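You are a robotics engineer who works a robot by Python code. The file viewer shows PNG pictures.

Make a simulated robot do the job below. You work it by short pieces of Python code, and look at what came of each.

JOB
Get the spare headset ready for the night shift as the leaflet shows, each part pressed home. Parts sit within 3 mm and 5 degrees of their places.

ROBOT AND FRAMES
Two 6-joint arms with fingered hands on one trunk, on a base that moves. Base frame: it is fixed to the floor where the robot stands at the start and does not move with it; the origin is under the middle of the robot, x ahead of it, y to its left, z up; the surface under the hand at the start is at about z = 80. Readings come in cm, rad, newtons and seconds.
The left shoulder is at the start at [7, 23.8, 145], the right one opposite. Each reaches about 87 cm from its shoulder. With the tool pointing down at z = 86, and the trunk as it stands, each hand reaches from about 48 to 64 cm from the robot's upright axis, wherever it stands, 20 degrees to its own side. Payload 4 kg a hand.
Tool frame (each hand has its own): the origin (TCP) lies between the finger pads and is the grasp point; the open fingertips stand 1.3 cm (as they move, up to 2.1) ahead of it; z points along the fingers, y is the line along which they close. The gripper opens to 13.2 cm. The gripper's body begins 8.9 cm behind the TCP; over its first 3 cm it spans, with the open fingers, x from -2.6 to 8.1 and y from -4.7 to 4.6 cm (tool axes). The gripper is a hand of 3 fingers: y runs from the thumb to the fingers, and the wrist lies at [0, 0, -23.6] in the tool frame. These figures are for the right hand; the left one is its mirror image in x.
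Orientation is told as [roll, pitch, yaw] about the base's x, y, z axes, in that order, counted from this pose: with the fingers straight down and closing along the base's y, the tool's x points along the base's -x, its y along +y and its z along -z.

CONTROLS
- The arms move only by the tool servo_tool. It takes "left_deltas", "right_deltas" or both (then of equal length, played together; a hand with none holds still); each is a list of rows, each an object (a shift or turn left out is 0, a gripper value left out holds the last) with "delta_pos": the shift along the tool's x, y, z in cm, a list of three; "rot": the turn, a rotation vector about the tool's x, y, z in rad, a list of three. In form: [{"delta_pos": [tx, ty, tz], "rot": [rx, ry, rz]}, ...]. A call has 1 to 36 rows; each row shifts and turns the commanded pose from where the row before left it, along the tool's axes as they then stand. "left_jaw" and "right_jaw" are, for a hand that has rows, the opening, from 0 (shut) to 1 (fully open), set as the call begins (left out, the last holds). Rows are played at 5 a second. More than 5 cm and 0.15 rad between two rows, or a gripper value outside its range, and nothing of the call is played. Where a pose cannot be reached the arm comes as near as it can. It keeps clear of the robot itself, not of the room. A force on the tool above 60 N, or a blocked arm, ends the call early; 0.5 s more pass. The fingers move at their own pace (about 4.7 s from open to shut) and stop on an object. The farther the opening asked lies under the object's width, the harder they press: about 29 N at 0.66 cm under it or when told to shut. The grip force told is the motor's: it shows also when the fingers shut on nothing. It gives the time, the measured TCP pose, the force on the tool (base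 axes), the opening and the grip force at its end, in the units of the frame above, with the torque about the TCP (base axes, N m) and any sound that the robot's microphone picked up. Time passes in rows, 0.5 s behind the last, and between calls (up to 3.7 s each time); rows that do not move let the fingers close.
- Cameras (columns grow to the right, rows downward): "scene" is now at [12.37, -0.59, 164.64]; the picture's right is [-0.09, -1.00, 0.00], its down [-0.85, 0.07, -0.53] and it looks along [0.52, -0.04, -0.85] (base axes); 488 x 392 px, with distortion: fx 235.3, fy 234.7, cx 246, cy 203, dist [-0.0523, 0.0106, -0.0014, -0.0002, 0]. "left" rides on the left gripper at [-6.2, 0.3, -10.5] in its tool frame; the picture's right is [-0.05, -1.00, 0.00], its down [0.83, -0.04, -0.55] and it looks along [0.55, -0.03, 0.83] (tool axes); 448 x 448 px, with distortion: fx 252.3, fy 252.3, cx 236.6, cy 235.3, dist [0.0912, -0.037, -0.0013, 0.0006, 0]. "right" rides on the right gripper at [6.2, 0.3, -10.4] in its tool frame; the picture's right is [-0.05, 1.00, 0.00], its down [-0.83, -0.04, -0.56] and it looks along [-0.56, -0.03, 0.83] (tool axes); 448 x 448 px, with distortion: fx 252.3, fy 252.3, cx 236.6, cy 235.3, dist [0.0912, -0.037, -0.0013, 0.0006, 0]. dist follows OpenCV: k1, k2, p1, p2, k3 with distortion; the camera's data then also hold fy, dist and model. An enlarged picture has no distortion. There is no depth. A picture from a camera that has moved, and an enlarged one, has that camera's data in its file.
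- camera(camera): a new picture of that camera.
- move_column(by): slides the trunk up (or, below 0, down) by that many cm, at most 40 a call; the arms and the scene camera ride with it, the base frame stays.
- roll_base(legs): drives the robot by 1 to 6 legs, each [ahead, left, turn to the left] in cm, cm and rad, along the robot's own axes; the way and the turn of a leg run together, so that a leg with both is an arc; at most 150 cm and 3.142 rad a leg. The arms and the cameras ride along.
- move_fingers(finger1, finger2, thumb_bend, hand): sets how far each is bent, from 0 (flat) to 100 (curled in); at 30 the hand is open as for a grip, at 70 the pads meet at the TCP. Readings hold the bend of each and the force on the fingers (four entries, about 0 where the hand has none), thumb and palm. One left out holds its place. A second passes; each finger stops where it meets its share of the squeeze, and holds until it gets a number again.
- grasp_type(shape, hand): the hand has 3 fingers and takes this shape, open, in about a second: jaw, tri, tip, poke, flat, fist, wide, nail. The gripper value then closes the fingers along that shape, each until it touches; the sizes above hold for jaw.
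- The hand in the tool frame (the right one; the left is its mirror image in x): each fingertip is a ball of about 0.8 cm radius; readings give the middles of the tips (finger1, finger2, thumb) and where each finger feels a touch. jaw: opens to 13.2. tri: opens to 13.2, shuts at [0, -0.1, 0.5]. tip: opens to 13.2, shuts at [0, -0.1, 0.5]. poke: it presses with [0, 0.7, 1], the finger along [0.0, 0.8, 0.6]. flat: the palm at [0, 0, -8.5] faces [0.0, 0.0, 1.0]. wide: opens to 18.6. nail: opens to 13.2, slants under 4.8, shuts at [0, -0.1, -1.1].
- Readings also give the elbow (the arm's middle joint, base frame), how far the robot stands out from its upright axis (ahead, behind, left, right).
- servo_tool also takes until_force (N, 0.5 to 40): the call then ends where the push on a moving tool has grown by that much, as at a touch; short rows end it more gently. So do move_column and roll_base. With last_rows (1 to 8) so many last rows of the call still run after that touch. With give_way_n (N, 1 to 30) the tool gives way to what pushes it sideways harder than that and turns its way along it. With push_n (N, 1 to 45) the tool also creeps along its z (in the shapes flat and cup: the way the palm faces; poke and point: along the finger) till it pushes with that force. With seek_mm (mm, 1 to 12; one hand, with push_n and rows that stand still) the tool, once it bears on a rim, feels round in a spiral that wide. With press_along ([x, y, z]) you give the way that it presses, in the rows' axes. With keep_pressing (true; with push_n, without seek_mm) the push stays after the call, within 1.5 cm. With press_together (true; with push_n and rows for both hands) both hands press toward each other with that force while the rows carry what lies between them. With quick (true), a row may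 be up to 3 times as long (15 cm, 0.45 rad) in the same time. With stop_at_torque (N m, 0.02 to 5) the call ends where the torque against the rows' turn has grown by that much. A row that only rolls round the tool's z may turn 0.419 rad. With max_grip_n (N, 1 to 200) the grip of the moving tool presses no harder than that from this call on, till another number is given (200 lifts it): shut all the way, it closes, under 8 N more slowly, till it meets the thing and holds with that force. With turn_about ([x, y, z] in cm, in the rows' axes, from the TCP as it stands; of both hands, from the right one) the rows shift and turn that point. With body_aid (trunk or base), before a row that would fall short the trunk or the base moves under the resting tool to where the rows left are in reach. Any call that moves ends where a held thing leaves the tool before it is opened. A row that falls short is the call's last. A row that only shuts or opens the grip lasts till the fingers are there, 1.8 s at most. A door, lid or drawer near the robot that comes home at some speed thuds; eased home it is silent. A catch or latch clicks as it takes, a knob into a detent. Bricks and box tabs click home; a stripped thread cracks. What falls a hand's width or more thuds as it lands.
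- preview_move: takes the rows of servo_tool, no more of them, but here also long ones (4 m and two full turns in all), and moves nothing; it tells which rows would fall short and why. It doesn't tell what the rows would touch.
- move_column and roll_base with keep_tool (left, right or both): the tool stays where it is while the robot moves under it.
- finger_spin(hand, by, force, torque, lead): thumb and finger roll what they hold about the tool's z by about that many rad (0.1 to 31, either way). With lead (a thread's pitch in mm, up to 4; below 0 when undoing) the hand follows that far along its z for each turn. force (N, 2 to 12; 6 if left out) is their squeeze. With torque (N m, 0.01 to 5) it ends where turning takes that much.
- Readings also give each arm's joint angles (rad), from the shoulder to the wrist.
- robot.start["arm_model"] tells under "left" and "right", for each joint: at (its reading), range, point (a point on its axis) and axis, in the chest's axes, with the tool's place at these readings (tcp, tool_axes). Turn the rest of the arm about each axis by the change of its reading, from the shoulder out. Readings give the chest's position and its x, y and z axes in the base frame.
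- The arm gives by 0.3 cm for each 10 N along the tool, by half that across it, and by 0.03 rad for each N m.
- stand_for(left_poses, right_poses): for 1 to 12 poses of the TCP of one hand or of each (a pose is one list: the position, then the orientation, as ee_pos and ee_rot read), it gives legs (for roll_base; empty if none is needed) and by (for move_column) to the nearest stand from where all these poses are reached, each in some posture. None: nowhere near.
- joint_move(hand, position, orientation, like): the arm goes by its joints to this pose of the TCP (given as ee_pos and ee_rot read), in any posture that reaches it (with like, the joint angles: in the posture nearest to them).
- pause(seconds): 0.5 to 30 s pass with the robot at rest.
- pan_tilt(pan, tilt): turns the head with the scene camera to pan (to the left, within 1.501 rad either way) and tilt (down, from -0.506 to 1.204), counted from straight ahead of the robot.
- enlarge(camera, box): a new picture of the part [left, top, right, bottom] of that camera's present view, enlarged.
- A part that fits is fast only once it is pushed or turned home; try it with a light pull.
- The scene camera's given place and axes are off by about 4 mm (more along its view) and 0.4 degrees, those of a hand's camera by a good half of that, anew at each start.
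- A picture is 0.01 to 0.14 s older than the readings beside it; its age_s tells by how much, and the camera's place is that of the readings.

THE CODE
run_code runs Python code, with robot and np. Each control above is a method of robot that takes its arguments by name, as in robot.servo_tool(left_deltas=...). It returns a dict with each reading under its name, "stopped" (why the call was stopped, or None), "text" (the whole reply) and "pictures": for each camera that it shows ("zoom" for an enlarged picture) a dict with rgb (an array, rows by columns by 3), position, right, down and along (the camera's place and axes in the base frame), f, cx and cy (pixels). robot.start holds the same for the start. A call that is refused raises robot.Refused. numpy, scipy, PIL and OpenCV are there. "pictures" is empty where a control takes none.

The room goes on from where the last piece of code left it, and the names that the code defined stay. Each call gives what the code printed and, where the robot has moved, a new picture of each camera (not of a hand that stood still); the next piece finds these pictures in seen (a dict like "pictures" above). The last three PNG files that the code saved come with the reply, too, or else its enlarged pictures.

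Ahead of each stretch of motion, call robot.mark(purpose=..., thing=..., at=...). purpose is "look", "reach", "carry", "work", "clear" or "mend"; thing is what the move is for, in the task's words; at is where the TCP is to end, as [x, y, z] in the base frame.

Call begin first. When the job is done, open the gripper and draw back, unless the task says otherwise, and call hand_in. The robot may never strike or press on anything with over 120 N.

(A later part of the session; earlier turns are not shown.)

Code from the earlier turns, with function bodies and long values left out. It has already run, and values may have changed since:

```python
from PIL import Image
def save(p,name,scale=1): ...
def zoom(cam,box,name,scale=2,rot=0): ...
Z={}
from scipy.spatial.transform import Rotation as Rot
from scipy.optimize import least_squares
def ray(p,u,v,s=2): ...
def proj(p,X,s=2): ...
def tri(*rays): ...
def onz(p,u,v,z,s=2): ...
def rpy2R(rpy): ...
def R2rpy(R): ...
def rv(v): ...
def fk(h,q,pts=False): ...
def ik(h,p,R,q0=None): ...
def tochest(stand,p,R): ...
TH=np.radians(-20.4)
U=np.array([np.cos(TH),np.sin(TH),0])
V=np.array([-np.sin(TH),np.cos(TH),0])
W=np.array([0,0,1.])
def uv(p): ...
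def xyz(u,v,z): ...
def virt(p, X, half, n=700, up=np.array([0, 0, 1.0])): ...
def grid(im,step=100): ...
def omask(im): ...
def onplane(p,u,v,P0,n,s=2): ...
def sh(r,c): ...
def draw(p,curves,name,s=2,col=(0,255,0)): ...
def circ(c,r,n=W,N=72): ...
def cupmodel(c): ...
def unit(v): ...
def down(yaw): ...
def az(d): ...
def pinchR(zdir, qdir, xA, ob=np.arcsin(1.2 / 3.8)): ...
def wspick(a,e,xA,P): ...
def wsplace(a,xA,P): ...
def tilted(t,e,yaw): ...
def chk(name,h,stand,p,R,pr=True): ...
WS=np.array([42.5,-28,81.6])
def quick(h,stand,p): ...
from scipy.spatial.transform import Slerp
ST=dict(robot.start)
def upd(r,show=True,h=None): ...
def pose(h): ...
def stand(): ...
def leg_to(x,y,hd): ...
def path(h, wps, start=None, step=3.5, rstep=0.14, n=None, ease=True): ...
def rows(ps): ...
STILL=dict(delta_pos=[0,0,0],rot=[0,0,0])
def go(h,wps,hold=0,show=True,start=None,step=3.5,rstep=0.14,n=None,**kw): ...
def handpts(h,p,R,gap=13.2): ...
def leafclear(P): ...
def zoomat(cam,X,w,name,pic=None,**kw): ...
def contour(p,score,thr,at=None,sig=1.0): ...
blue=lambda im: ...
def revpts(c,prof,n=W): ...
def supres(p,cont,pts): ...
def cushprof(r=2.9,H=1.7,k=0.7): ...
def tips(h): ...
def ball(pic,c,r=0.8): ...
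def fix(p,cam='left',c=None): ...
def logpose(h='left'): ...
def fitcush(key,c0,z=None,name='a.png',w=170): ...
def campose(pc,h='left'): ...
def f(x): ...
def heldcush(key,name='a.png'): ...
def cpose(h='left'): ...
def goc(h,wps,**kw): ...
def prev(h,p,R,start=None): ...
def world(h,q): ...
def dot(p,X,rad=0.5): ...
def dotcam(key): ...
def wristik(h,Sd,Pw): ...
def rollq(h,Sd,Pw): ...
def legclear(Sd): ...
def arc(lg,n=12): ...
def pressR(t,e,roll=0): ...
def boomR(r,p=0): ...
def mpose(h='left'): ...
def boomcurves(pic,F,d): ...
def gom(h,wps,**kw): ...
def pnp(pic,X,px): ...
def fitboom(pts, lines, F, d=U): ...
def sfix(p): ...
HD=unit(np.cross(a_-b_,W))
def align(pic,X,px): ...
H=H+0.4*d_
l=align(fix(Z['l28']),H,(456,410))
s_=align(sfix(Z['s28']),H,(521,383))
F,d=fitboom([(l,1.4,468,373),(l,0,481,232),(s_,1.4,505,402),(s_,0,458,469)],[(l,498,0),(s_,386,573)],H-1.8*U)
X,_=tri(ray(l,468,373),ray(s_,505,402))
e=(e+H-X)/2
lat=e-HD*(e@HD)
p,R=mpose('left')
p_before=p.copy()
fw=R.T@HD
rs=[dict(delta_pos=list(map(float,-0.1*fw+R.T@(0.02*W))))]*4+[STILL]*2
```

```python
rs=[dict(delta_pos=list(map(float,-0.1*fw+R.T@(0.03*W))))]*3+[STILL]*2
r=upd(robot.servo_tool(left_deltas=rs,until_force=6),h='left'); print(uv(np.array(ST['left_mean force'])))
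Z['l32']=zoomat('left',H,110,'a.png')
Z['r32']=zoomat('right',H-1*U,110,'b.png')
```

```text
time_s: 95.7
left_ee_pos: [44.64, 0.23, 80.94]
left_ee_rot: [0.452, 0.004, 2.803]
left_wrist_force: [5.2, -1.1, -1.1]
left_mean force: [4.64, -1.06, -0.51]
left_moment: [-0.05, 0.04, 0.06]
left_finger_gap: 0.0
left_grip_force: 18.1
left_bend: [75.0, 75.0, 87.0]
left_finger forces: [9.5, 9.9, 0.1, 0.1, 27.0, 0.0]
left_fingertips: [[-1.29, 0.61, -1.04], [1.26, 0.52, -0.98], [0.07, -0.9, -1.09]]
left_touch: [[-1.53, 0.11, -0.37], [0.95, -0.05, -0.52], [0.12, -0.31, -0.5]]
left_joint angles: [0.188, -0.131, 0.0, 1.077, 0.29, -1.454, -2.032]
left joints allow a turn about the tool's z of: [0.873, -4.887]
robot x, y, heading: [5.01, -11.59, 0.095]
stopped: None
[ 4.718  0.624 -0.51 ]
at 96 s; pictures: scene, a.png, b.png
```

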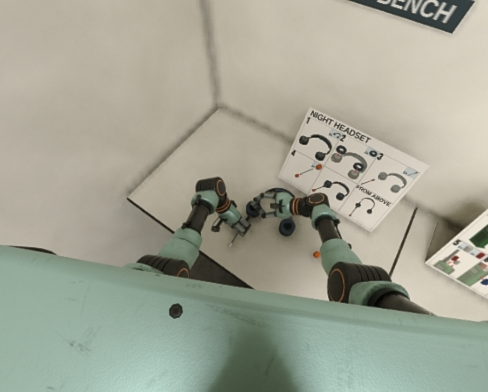

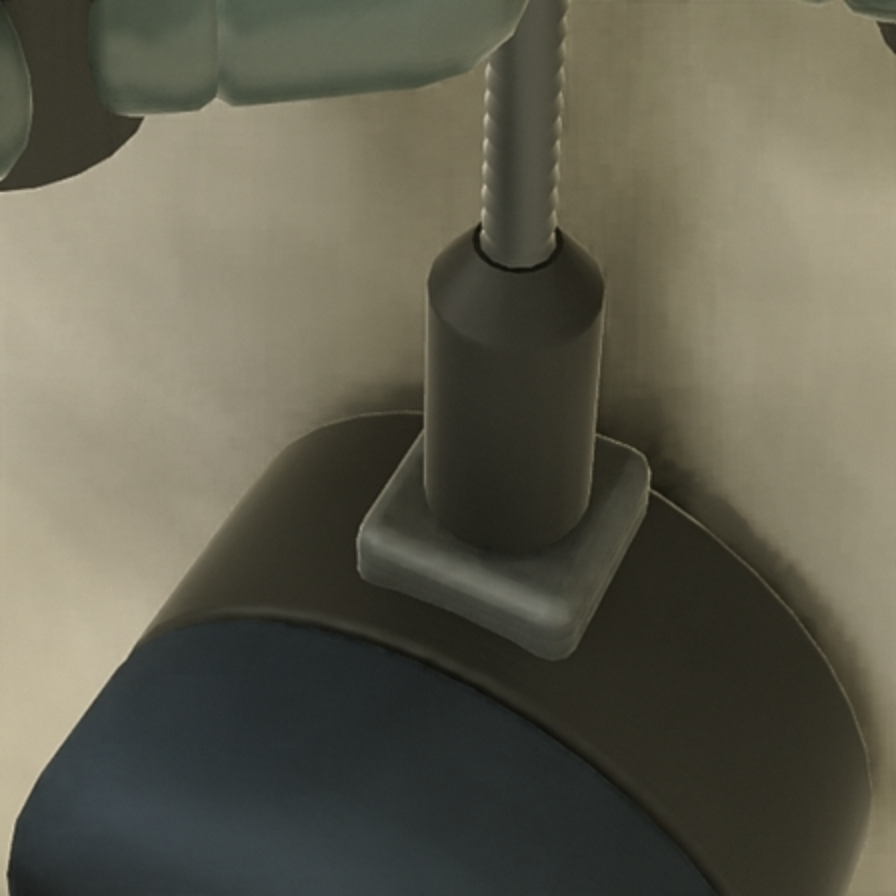

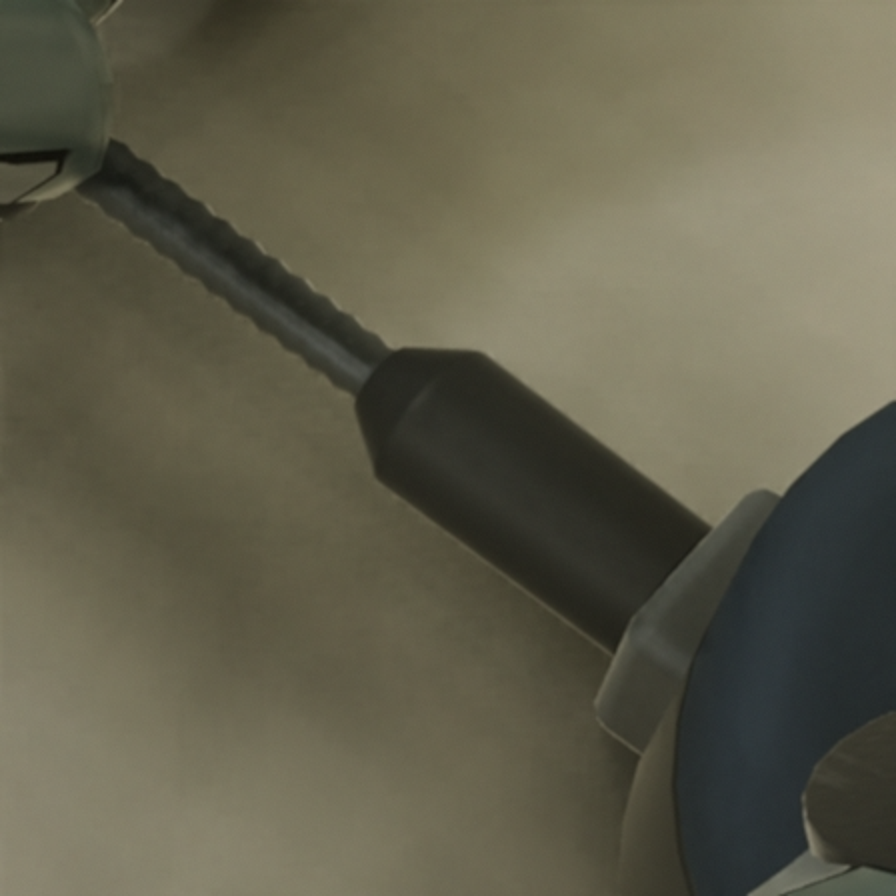

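```python
p,R=mpose('left')
robot.mark(purpose="clear",thing="microphone boom",at=list(map(float,p-5*R[:,2])))
r=upd(robot.servo_tool(left_deltas=[dict(delta_pos=list(map(float,0.2*fw)))]+[STILL]*5,left_jaw=0.1),h='left')
Z['l33']=zoom('left',[107,88,367,348],'a.png')
if ST['left_finger_gap']>1.0 and max(ST['left_finger forces'])<1:
    r=upd(robot.servo_tool(left_deltas=[dict(delta_pos=[0,0,-z]) for z in (0.5,0.9,1.3,1.3,0.8)]))
    Z['r33']=zoomat('right',H-3*U,200,'b.png')
    Z['s33']=zoomat('scene',xyz(44,12,83),90,'c.png')
    Z['l33']=zoomat('left',xyz(37,16,81.5),300,'a.png')
```

```text
time_s: 97.2
left_ee_pos: [44.57, 0.35, 81.0]
left_ee_rot: [0.452, -0.002, 2.799]
left_wrist_force: [-0.3, 0.0, 1.9]
left_mean force: [-0.06, -0.12, 1.01]
left_moment: [0.02, -0.01, -0.02]
left_finger_gap: 1.39
left_grip_force: 0.0
left_bend: [71.0, 71.0, 56.0]
left_finger forces: [0.1, 0.0, 0.1, 0.0, 2.0, 0.0]
left_fingertips: [[-1.16, 1.51, -1.15], [1.23, 1.41, -1.16], [0.02, -1.56, -1.28]]
left_touch: [-, -, [0.02, -4.02, -0.85]]
left_joint angles: [0.19, -0.133, 0.0, 1.075, 0.284, -1.456, -2.032]
left joints allow a turn about the tool's z of: [0.873, -4.887]
robot x, y, heading: [5.0, -11.58, 0.095]
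stopped: None
at 97 s; pictures: scene, left, a.png
```

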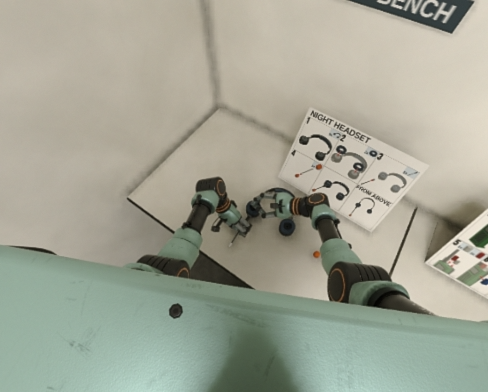

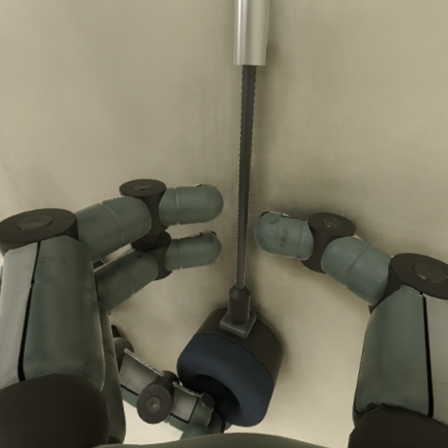

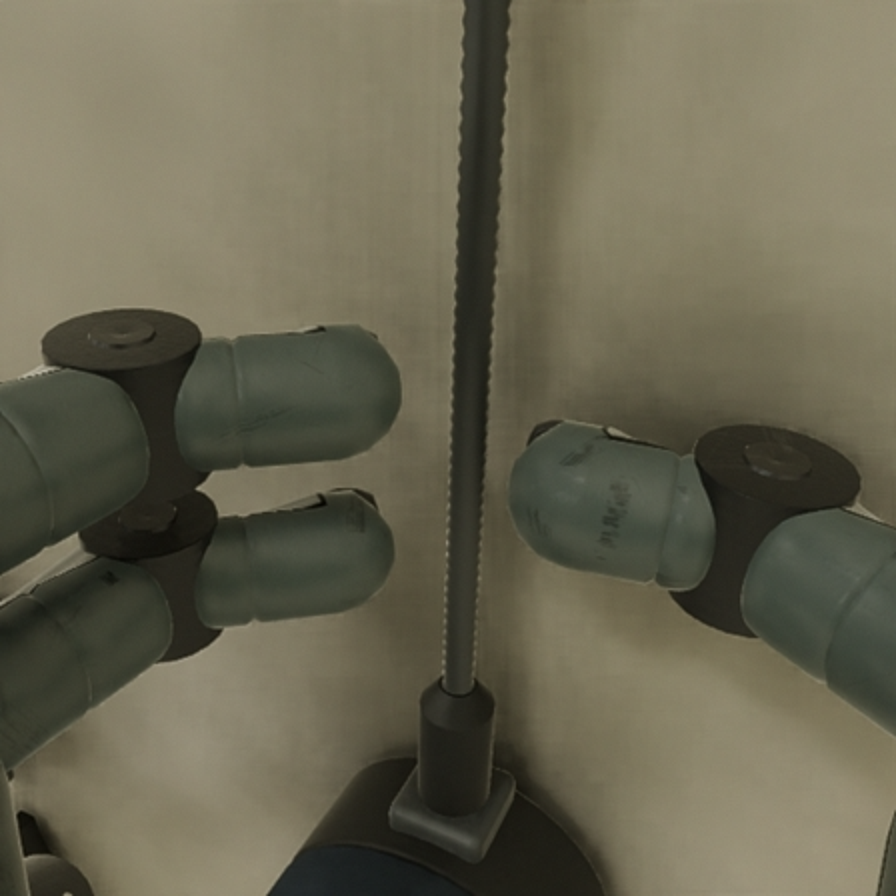

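```python
p,R=mpose('left')
r=gom('left',[(p-1.5*R[:,2],R),(p-5*R[:,2]+3.5*W+1.0*V,R)],step=2.2,show=False)
print(r['text'].split('\n')[-3:],ST['right_wrist_force'],ST['right_fingertips'])
Z['r33']=zoomat('right',xyz(41,16,81.5),220,'b.png')
Z['s33']=zoomat('scene',xyz(45,11,83),84,'c.png')
Z['l33']=zoomat('left',xyz(41.5,16,81.5),250,'a.png')
```

```text
aim [41.627 19.016 88.981] err uvz [ 0.08   0.432 -0.061] rot err [-0.002  0.001 -0.   ]
mean: at [41.739 19.345 89.005] err [0.112 0.329 0.024] rot err [-0.002  0.001 -0.001]
['chest position: [4.77, -11.39, 144.99]', 'chest axes: [[0.9954, 0.0962, 0.0001], [-0.0962, 0.9954, 0.0004], [0.0, -0.0004, 1.0]]', 'head pan, tilt: [0.152, 1.098]'] [-1.7, -2.5, 18.1] [[1.27, 0.23, 0.43], [-1.11, 0.9, 0.69], [0.03, -0.55, 0.21]]
at 99 s; pictures: scene, left, b.png, c.png, a.png
```

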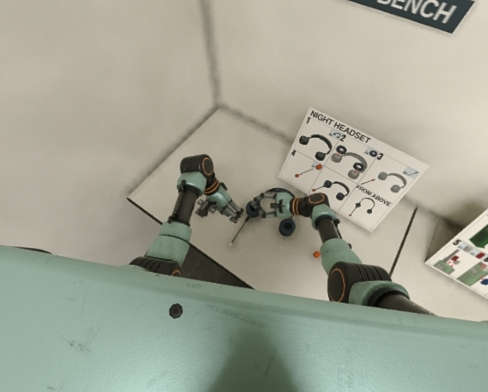

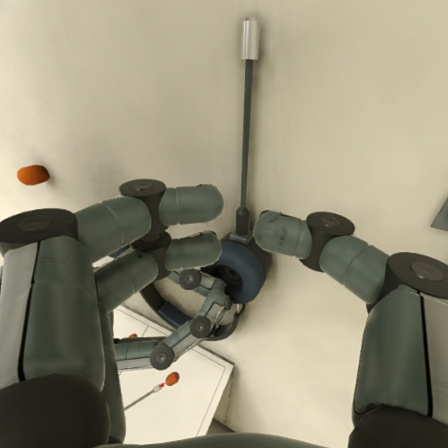

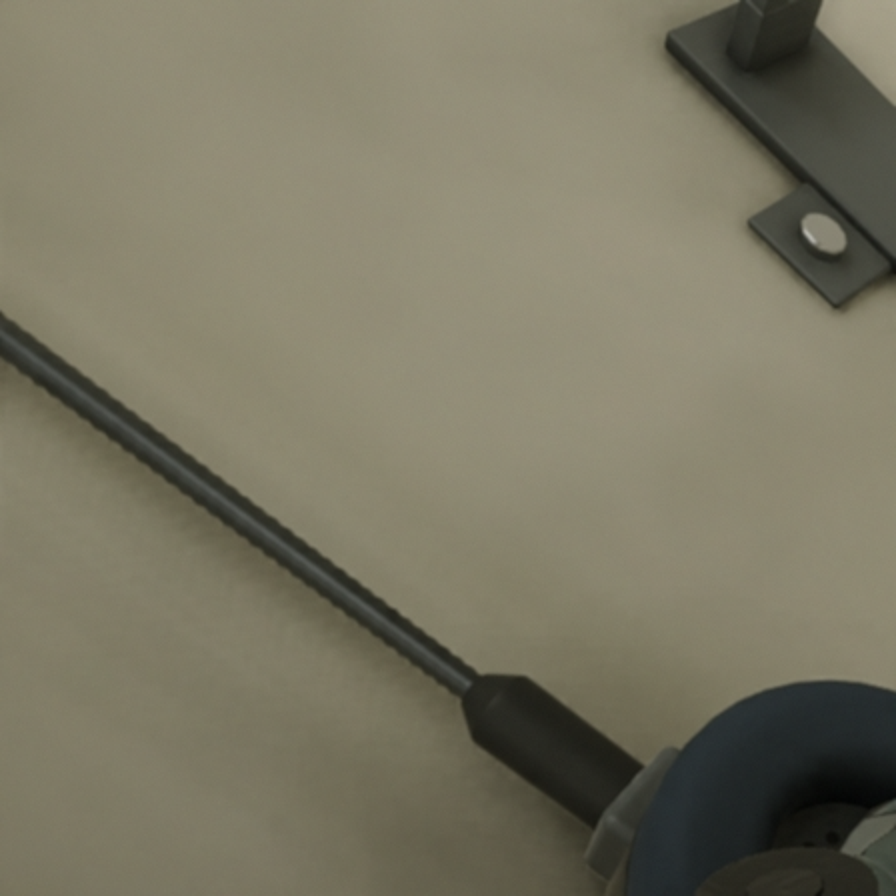

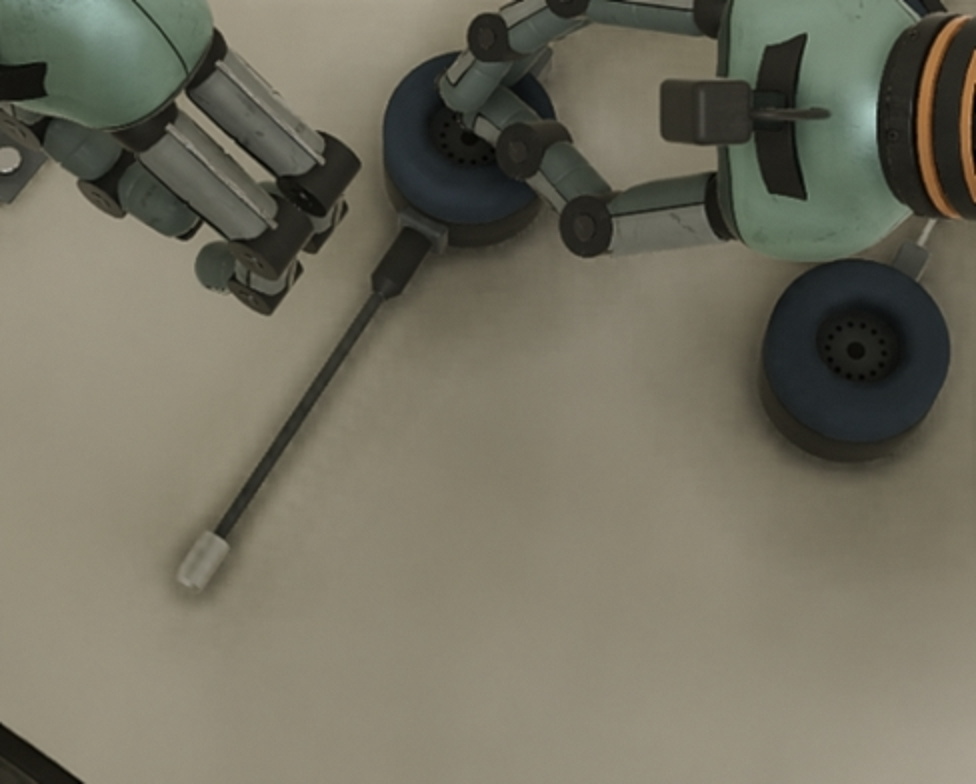

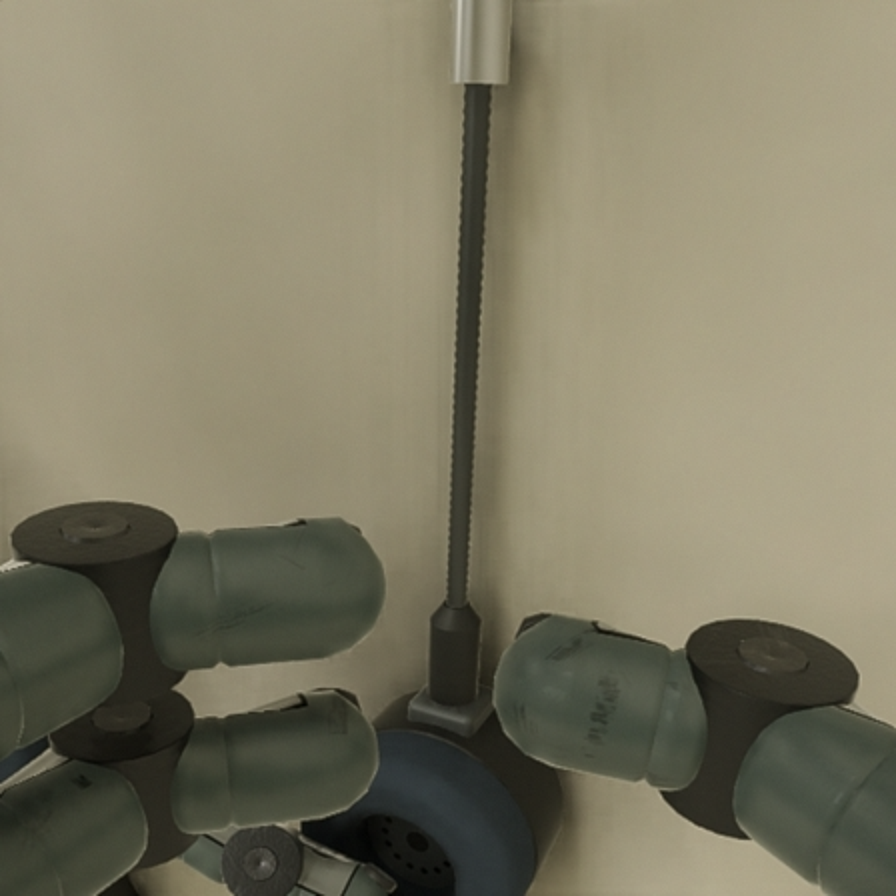

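```python
Z['l33m']=zoom('left',[213,5,288,80],'a.png')
p,R=mpose('right'); S=stand(); fwd=az(np.degrees(S[2])); lft=az(np.degrees(S[2])+90)
RP2=pressR(52,88,-12)
wr=[(p+1.8*W,R),(p+6*W-5*lft-1*fwd,Slerp([0,1],Rot.from_matrix([R,RP2]))(0.5).as_matrix()),(p+8*W-12*lft-3*fwd,RP2)]
t_=robot.preview_move(right_deltas=rows(path('right',wr,start=(p,R),step=2.2)))['text']; print(t_); assert t_.startswith('every')
robot.mark(purpose="clear",thing="headset",at=list(map(float,wr[-1][0])))
r=gom('right',wr,step=2.2)
Z['l34m']=zoom('left',[213,5,288,80],'a.png')
Image.fromarray(np.hstack([Z['l33m']['rgb'],Z['l34m']['rgb']])).save('a.png')
Z['s34']=zoomat('scene',xyz(45,11,83),84,'c.png')
Z['l34w']=zoom('left',[0,137,75,212],'b.png')
v=virt(fix(Z['l34w']),xyz(49.4,-11.6,81.35),2.2,880); Image.fromarray(grid(v['rgb'])).save('b.png'); print(np.degrees(np.arccos(-v['along'][2])))
```

```text
every row is in reach
right fingertips at the last pose, as now bent (base frame): [[52.5, -13.9, 93.7], [53.6, -15.2, 91.9], [51.9, -14.9, 92.8]]
time_s: 101.0
right_ee_pos: [52.57, -15.18, 93.0]
right_ee_rot: [0.222, 0.875, -1.297]
right_wrist_force: [0.4, 0.5, 0.4]
right_moment: [0.03, -0.04, 0.02]
right_finger_gap: 0.0
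right_grip_force: 2.7
right_bend: [72.0, 72.0, 71.0]
right_finger forces: [0.0, 0.0, 0.0, 0.1, 0.0, 0.0]
right_fingertips: [[1.27, 0.23, 0.43], [-1.16, 0.33, 0.49], [0.03, -0.55, 0.21]]
right_joint angles: [0.119, 0.072, 0.0, 1.367, 0.97, -1.442, -0.19]
right joints allow a turn about the tool's z of: [3.142, -2.793]
robot x, y, heading: [5.01, -11.58, 0.095]
stopped: None
aim [54.663  4.135 93.854] err uvz [-0.099 -0.039 -0.854] rot err [-0.012  0.022  0.006]
mean: at [54.579  4.1   93.01 ] err [-0.084 -0.035 -0.844] rot err [-0.011  0.022  0.005]
65.40458356554372
at 101 s; pictures: scene, right, a.png, c.png, b.png
```

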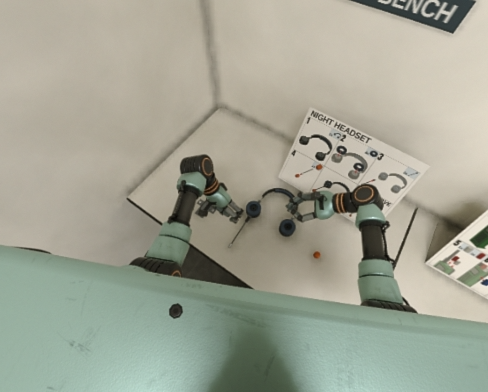

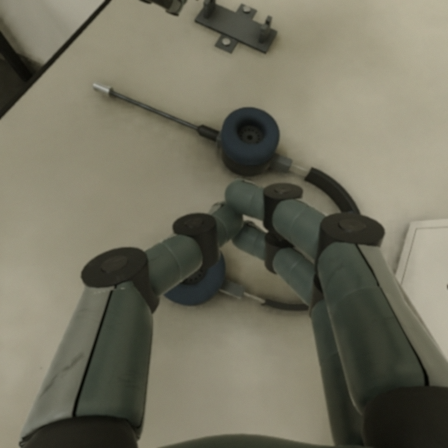

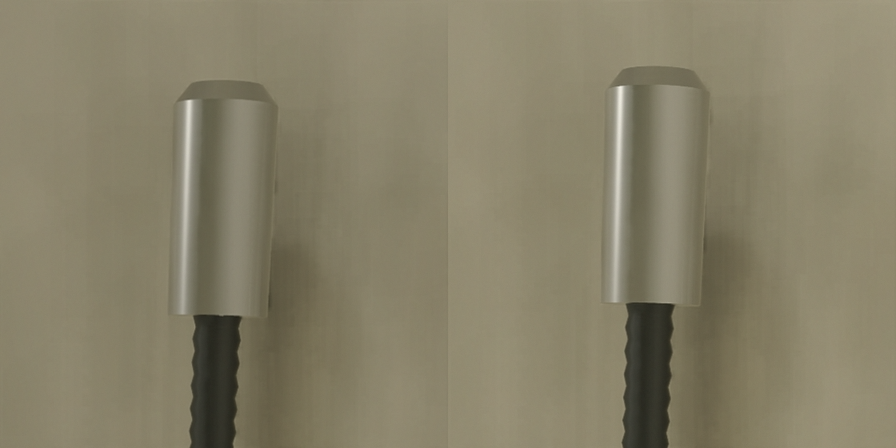

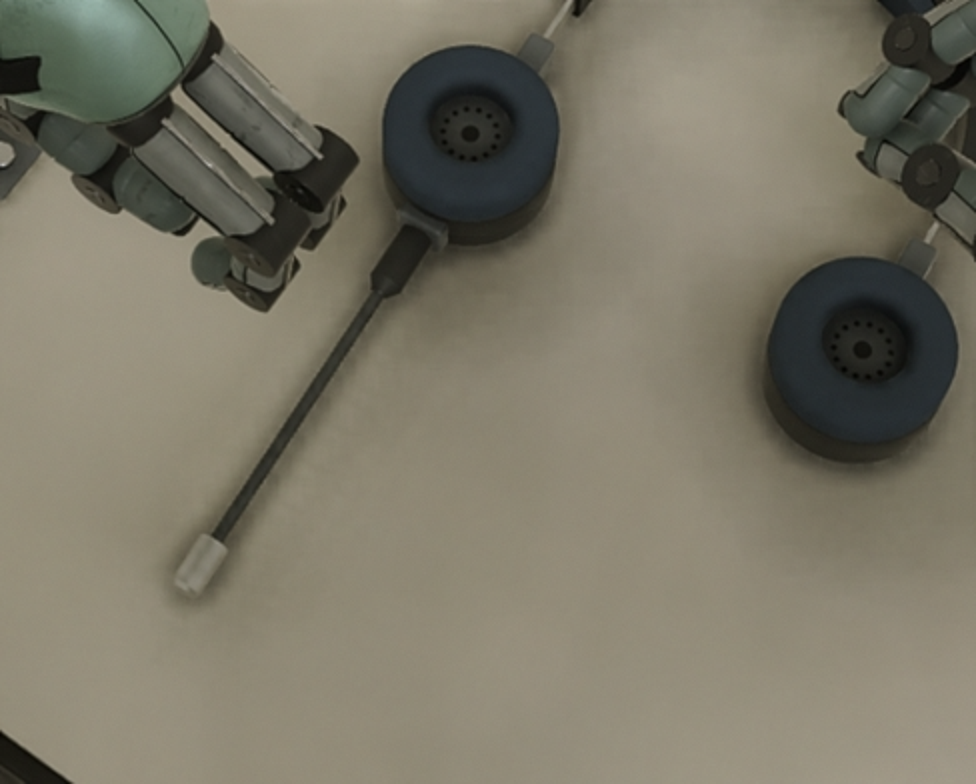

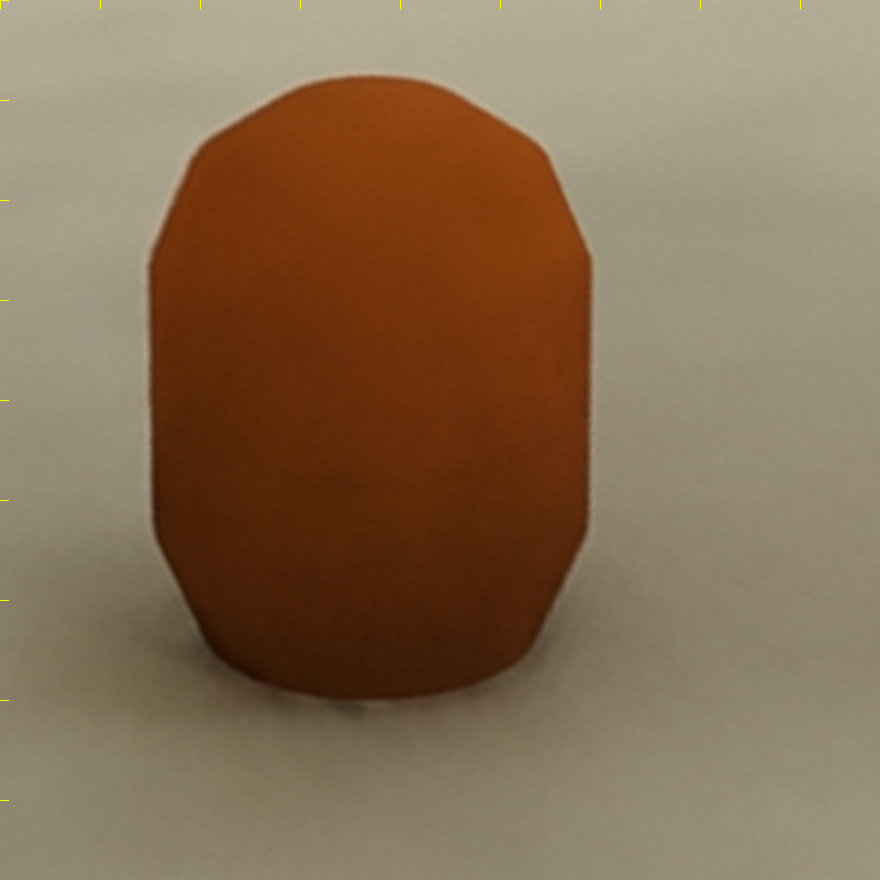

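```python
Z['r34']=zoomat('right',xyz(41,15.6,81.4),140,'b.png')
Z['r34h']=zoomat('right',xyz(55,16,82),150,'a.png')
l33=fix(Z['l33m']); l34=fix(Z['l34m'])
print('held',[uv(x) if i==0 else x for i,x in enumerate(tri(ray(l33,218,314,1),ray(sfix(Z['s33']),215,542)))])
print('free',[uv(x) if i==0 else x for i,x in enumerate(tri(ray(l34,650-448,301,1),ray(sfix(Z['s34']),213,545)))])
sp=sfix(Z['s34']); a_=onz(sp,470,133,83.1); b_=onz(sp,862,349,83.1); HD=unit(np.cross(a_-b_,W)); print(uv(a_),uv(b_),uv(HD))
WPROF=[(0.85,0),(1.1,0.6),(1.1,2.0),(0.9,2.5),(0.45,2.8)]
orange=lambda im:(im[...,0]-im[...,2])/(im[...,0]+im[...,2]+1)
for k,f_ in (('l34w',fix),('l1_ws',fix)):
    pf=f_(Z[k]); ct=contour(Z[k],orange,0.4)
    s=least_squares(lambda x:supres(pf,ct,revpts([x[0],x[1],80.0],WPROF)),[42.4,-28.1]); print(k,uv(np.r_[s.x,80]),np.std(s.fun))
Z['s34w']=zoomat('scene',WS,40,'c.png'); pf=sfix(Z['s34w']); ct=contour(pf,orange,0.35,proj(pf,WS)[0])
s=least_squares(lambda x:supres(pf,ct,revpts([x[0],x[1],80.0],WPROF)),[42.4,-28.1]); print('scene',uv(np.r_[s.x,80]),np.std(s.fun))
```

```text
held [array([35.769, 15.9  , 81.297]), [0.134, 0.134]]
free [array([35.759, 15.838, 81.186]), [0.148, 0.148]]
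[51.347 16.749 83.1  ] [52.095  2.262 83.1  ] [0.999 0.052 0.   ]
l34w [ 49.974 -12.117  80.   ] 0.014822839872096602
l1_ws [ 49.333 -11.548  80.   ] 0.010658746767389742
scene [ 49.55 -11.72  80.  ] 0.0042829156892066084
at 101 s; pictures: b.png, a.png, c.png
```

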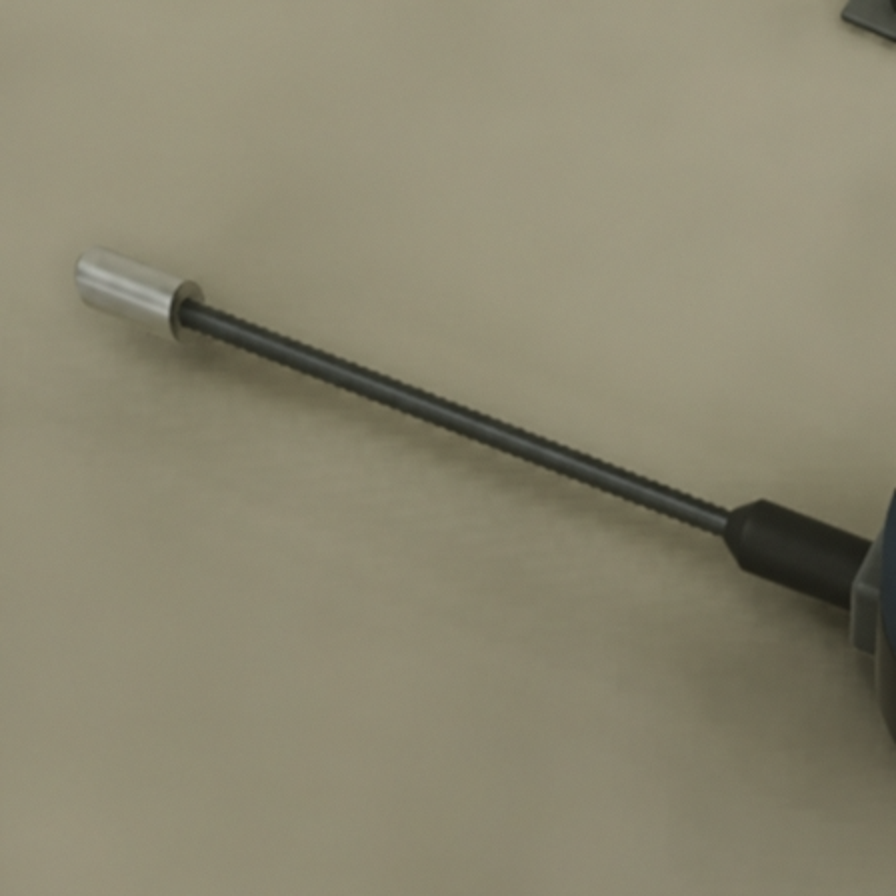

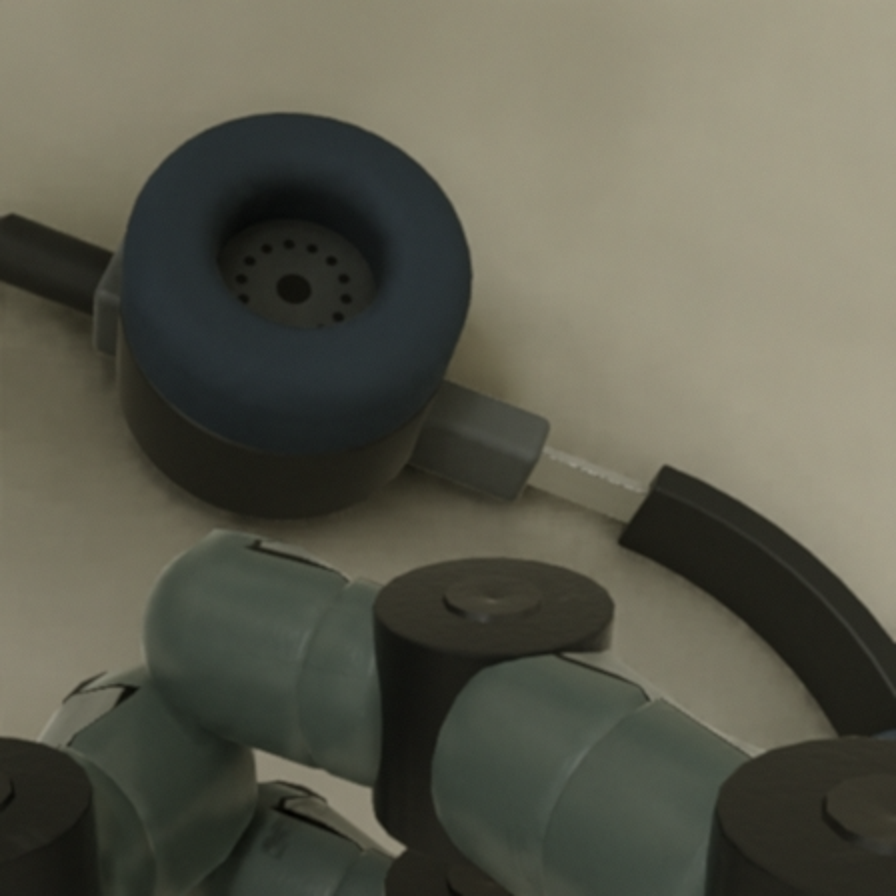

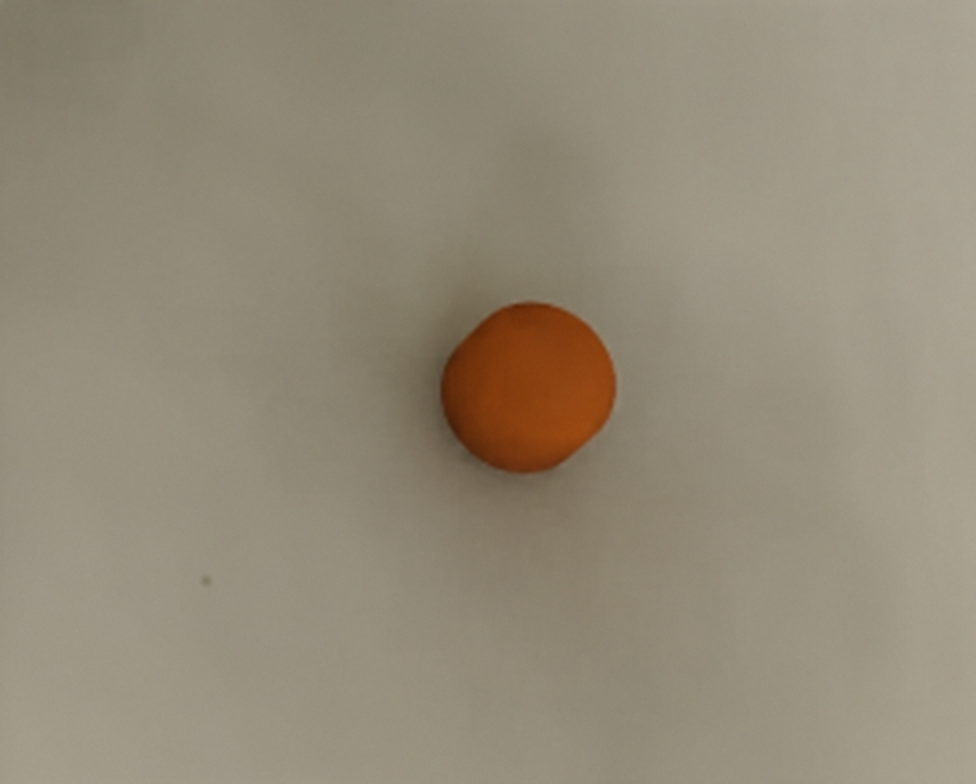

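```python
cup=a_.copy(); WS=xyz(49.5,-11.7,80)
MICE=cup-(3.35+14.05)*HD; MICE[2]=82.6
out=[]
for hr in (25,30,35,40):
  best=[]
  for z in (133,137,141):
    for u in np.arange(-8,8,1.):
      for v in np.arange(-22,0,1.):
        c=xyz(u,v,0); Sd=(c[0],c[1],TH+np.radians(hr),z)
        if legclear(Sd)<6.5: continue
        a=[rollq('left',Sd,MICE+(k-23.6)*HD+dz*W) for k,dz in((0.5,0),(-5,2))]
        if min(x[0] for x in a)<-0.115 or min(x[1] for x in a)<0.6: continue
        for t in range(35,70,2):
            ok=[(rollq('right',Sd,cup+1.7*W-23.9*(np.sin(np.radians(t))*az(e)-np.cos(np.radians(t))*W)),e) for e in range(65,105,4)]
            ok=[o for o in ok if o[0][0]>-0.12 and o[0][1]>0.65]
            if ok: best.append((t,hr,u,v,z,max(ok)[1],round(legclear(Sd),1),round(c[0],1),round(c[1],1))); break
  best.sort()
  for b in best[:5]: print(np.array(b))
  print()
```

```text
[ 55.   25.    5.   -8.  141.   93.    8.9   1.9  -9.2]
[ 55.   25.    7.   -7.  141.   97.    9.    4.1  -9. ]
[ 57.   25.    6.   -8.  141.   93.    8.5   2.8  -9.6]
[ 59.   25.    3.   -9.  141.   81.    8.8  -0.3  -9.5]
[ 59.   25.    4.   -9.  141.   85.    8.4   0.6  -9.8]

[ 43.   30.    2.  -11.  141.   93.    8.8  -2.  -11. ]
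[ 43.   30.    4.  -10.  141.  101.    8.7   0.3 -10.8]
[ 45.   30.    0.  -13.  137.   93.    8.1  -4.5 -12.2]
[ 45.   30.    0.  -12.  141.   85.    9.   -4.2 -11.2]
[ 45.   30.    2.  -12.  137.  101.    8.   -2.3 -11.9]

[ 35.   35.   -1.  -15.  141.   85.    8.4  -6.2 -13.7]
[ 35.   35.    0.  -15.  141.   89.    7.8  -5.2 -14.1]
[ 35.   35.    1.  -14.  141.   93.    8.1  -3.9 -13.5]
[ 35.   35.    2.  -14.  141.   97.    7.5  -3.  -13.8]
[ 35.   35.    2.  -13.  141.  101.    8.3  -2.7 -12.9]

[ 35.   40.   -6.  -22.  137.   65.    8.2 -13.3 -18.5]
[ 35.   40.   -5.  -22.  137.   69.    7.3 -12.4 -18.9]
[ 35.   40.   -4.  -22.  133.   85.    6.5 -11.4 -19.2]
[ 35.   40.   -4.  -22.  137.   73.    6.5 -11.4 -19.2]
[ 35.   40.   -4.  -21.  137.   77.    7.2 -11.1 -18.3]
at 101 s; pictures: none, as the robot has not moved
```

```python
def mkstand(u,v,hr,z): c=xyz(u,v,0); return (c[0],c[1],TH+np.radians(hr),z)
def legbetween(S0_,S1_):
    th=S1_[2]-S0_[2]; d=rv([0,0,-S0_[2]-th/2])@np.array([S1_[0]-S0_[0],S1_[1]-S0_[1],0])/np.sinc(th/2/np.pi); return [float(d[0]),float(d[1]),float(th)]
def arcfrom(S,lg,n=9):
    x,y,h,z=S; out=[]
    for t in np.linspace(0,1,n):
        th=lg[2]*t; d=rv([0,0,h+th/2])@np.array([lg[0],lg[1],0])*t*np.sinc(th/2/np.pi); out.append((x+d[0],y+d[1],h+th,z))
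    return out
def ride(stands):
    S=stand(); pl=tochest(S,*pose('left')); pr=tochest(S,*pose('right')); legs=[]
    for S1_ in stands:
        lg=legbetween(S,S1_); legs.append(lg)
        for s_ in arcfrom(S,lg):
            Rz=rv([0,0,s_[2]]); c=np.array([s_[0],s_[1],stand()[3]])+Rz@np.array([0.54,0.17,0])
            print(uv(c+Rz@pl[0]),uv(c+Rz@pr[0]),round(leafclear(handpts('right',c+Rz@pr[0],Rz@pr[1],0)),1),round(legclear(s_),1))
        S=S1_
    return legs
A2=mkstand(-1,-4,-34,145); B2=mkstand(0,-14.5,35,140)
legs=ride([A2]); print(legs)
print([round(legclear(s_),1) for s_ in arcfrom(A2,legbetween(A2,B2))])
def placeR(E,roll):
    E=np.radians(E); z=np.cos(E)*HD-np.sin(E)*W; x=-(np.sin(E)*HD+np.cos(E)*W)
    return np.stack([x,np.cross(z,x),z],1)@rv([0,0,np.radians(roll)])
print('thumb dir z',(placeR(0,12)@[0,-1,0])[2])
chk('pick','left',A2,WS+1.9*W,down(A2[2]-3.4));chk('pickup','left',A2,WS+8*W,down(A2[2]-3.4))
for k in (-5,0.5): 
    q,e,mg=ik('left',*tochest(B2,MICE+k*HD,placeR(2,12)),q0=[-0.5,-0.1,0,1.1,2.3,-0.9,-1.3]); print(q,e,mg)
chk('hold','right',B2,cup+0.7*W,pressR(40,85,-8));
```

```text
[41.75  19.474 88.86 ] [54.564  4.096 93.   ] 12.7 6.5
[43.753 14.97  88.86 ] [54.456 -1.945 93.   ] 14.0 5.5
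[45.153 10.244 88.86 ] [53.563 -7.921 93.   ] 15.2 4.0
[45.926  5.376 88.86 ] [ 51.899 -13.729  93.   ] 17.2 3.9
[46.058  0.448 88.86 ] [ 49.493 -19.272  93.   ] 19.8 5.6
[45.547 -4.455 88.86 ] [ 46.386 -24.454  93.   ] 22.9 8.4
[44.403 -9.249 88.86 ] [ 42.631 -29.187  93.   ] 26.8 11.7
[ 42.644 -13.854  88.86 ] [ 38.291 -33.392  93.   ] 31.8 14.5
[ 40.301 -18.191  88.86 ] [ 33.441 -36.996  93.   ] 36.8 16.8
[[-10.54360537989923, 4.6089213274238, -1.0444591130849152]]
[np.float64(16.8), np.float64(15.6), np.float64(13.6), np.float64(11.2), np.float64(9.1), np.float64(7.6), np.float64(6.9), np.float64(7.2), np.float64(8.2)]
thumb dir z -0.20791169081775934
pick      left   [ 0.172 -0.045  0.     1.218 -0.045 -1.393 -1.813] err 0.00 margin 0.12 1
pickup    left   [ 0.137 -0.054  0.     1.458 -0.053 -1.598 -1.823] err 0.00 margin 0.12 1
[-0.271 -0.066  0.     1.023  2.375 -0.897 -1.338] 3.2025076225800895e-14 [0.881 0.104 0.988 0.487 1.11  1.664]
[-0.134 -0.117  0.     0.897  2.359 -0.862 -1.365] 2.410824062103807e-14 [1.018 0.053 0.862 0.504 1.145 1.637]
hold      right  [ 0.521 -0.095  0.     0.749  0.644 -1.081 -0.017] err 0.00 margin 0.07 1
at 101 s; pictures: none, as the robot has not moved
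```

```python
A2=mkstand(-1,-5,-31,145); M_=mkstand(3,-7.5,13,145)
legs=[legbetween(stand(),M_),legbetween(M_,A2)]
print(min(legclear(s_) for s_ in arcfrom(stand(),legs[0])+arcfrom(M_,legs[1])))
robot.mark(purpose="reach",thing="windscreen",at=list(map(float,WS+1.9*W)))
r=upd(robot.roll_base(legs=legs))
r=upd(robot.grasp_type(shape='jaw',hand='left'),False); print([uv(x) for x in tips('left')])
RW=rv(az(np.degrees(stand()[2]-0.15))*0.0)@down(stand()[2]-np.pi-0.15)@rv([-0.03,0,0])
print([(RW@np.array(x))[2] for x in ([0,1.2,0.5],[0,-1.65,0.4])])
wl=[(WS+5.6*W-RW@np.array([0,0.2,0]),RW)]
p,R=mpose('left'); ps=path('left',wl,start=(p,R),n=18)
print(np.array([handpts('left',*q_,gap=max(3.2,13.2-0.56*i))[:,2].min() for i,q_ in enumerate(ps)]))
t_=robot.preview_move(left_deltas=rows(ps)+[dict(delta_pos=[0,0,3.8])])['text']; print(t_); assert t_.startswith('every')
r=gom('left',wl,n=18,left_jaw=0.24)
Z['l35']=zoomat('left',WS+1.4*W,90,'a.png')
Z['r35']=zoomat('right',WS+3*W,90,'b.png')
Z['s35']=zoomat('scene',WS+3*W,40,'c.png')
```

```text
6.443086229845756
time_s: 104.4
left_ee_pos: [32.27, -30.55, 88.92]
left_ee_rot: [0.453, -0.002, 1.802]
left_wrist_force: [0.1, 0.3, -0.5]
left_moment: [0.02, 0.03, 0.02]
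left_finger_gap: 1.39
left_grip_force: 0.1
left_bend: [71.0, 71.0, 56.0]
left_finger forces: [0.0, 0.0, 0.1, 0.0, 0.0, 0.0]
left_fingertips: [[-1.16, 1.51, -1.15], [1.23, 1.41, -1.16], [-0.05, -1.54, -1.19]]
left_joint angles: [0.166, -0.082, 0.0, 1.382, 0.335, -1.73, -1.965]
right_ee_pos: [19.96, -46.44, 93.01]
right_ee_rot: [0.224, 0.874, -2.293]
right_wrist_force: [-0.2, -0.5, -0.2]
right_moment: [-0.01, 0.02, 0.02]
right_finger_gap: 0.0
right_grip_force: 2.6
right_bend: [72.0, 72.0, 71.0]
right_finger forces: [0.0, 0.0, 0.0, 0.1, 0.0, 0.0]
right_fingertips: [[1.27, 0.23, 0.43], [-1.16, 0.33, 0.49], [0.03, -0.55, 0.21]]
right_joint angles: [0.119, 0.072, 0.0, 1.368, 0.97, -1.442, -0.19]
robot x, y, heading: [-2.79, -4.15, -0.9]
stopped: None
[array([ 34.65 , -20.058,  91.552]), array([ 35.994, -21.963,  91.494]), array([ 46.203, -13.904,  85.274])]
[np.float64(-0.463780416631499), np.float64(-0.4493125888337129)]
[84.13  84.234 84.318 84.385 84.443 84.491 84.529 84.557 84.575 84.581 84.576 84.56  84.532 84.493 84.441 84.377 84.3   84.233 84.193]
every row is in reach
left fingertips at the last pose, as now bent (base frame): [[35.4, -30.7, 81.4], [36.7, -32.8, 81.4], [48.7, -24.5, 81.2]]
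time_s: 109.7
left_ee_pos: [42.42, -28.15, 85.58]
left_ee_rot: [0.028, 0.002, 2.089]
left_wrist_force: [0.4, 0.3, 0.6]
left_moment: [0.01, 0.03, 0.0]
left_finger_gap: 3.25
left_grip_force: 0.0
left_bend: [61.0, 61.0, 60.0]
left_finger forces: [0.0, 0.0, 0.1, 0.0, 0.0, 0.1]
left_fingertips: [[-1.17, 2.29, 0.51], [1.29, 2.35, 0.54], [0.04, -2.47, 0.44]]
left_joint angles: [0.175, -0.061, 0.0, 1.342, -0.033, -1.517, -1.712]
left joints allow a turn about the tool's z of: [1.222, -4.712]
robot x, y, heading: [-2.8, -4.15, -0.9]
stopped: None
aim [ 49.628 -11.546  85.594] err uvz [-0.056 -0.052 -0.014] rot err [-0.001 -0.003 -0.003]
mean: at [ 49.573 -11.55   85.535] err [-0.055 -0.003 -0.059] rot err [ 0.    -0.003 -0.003]
at 110 s; pictures: scene, right, left, a.png, b.png, c.png
```

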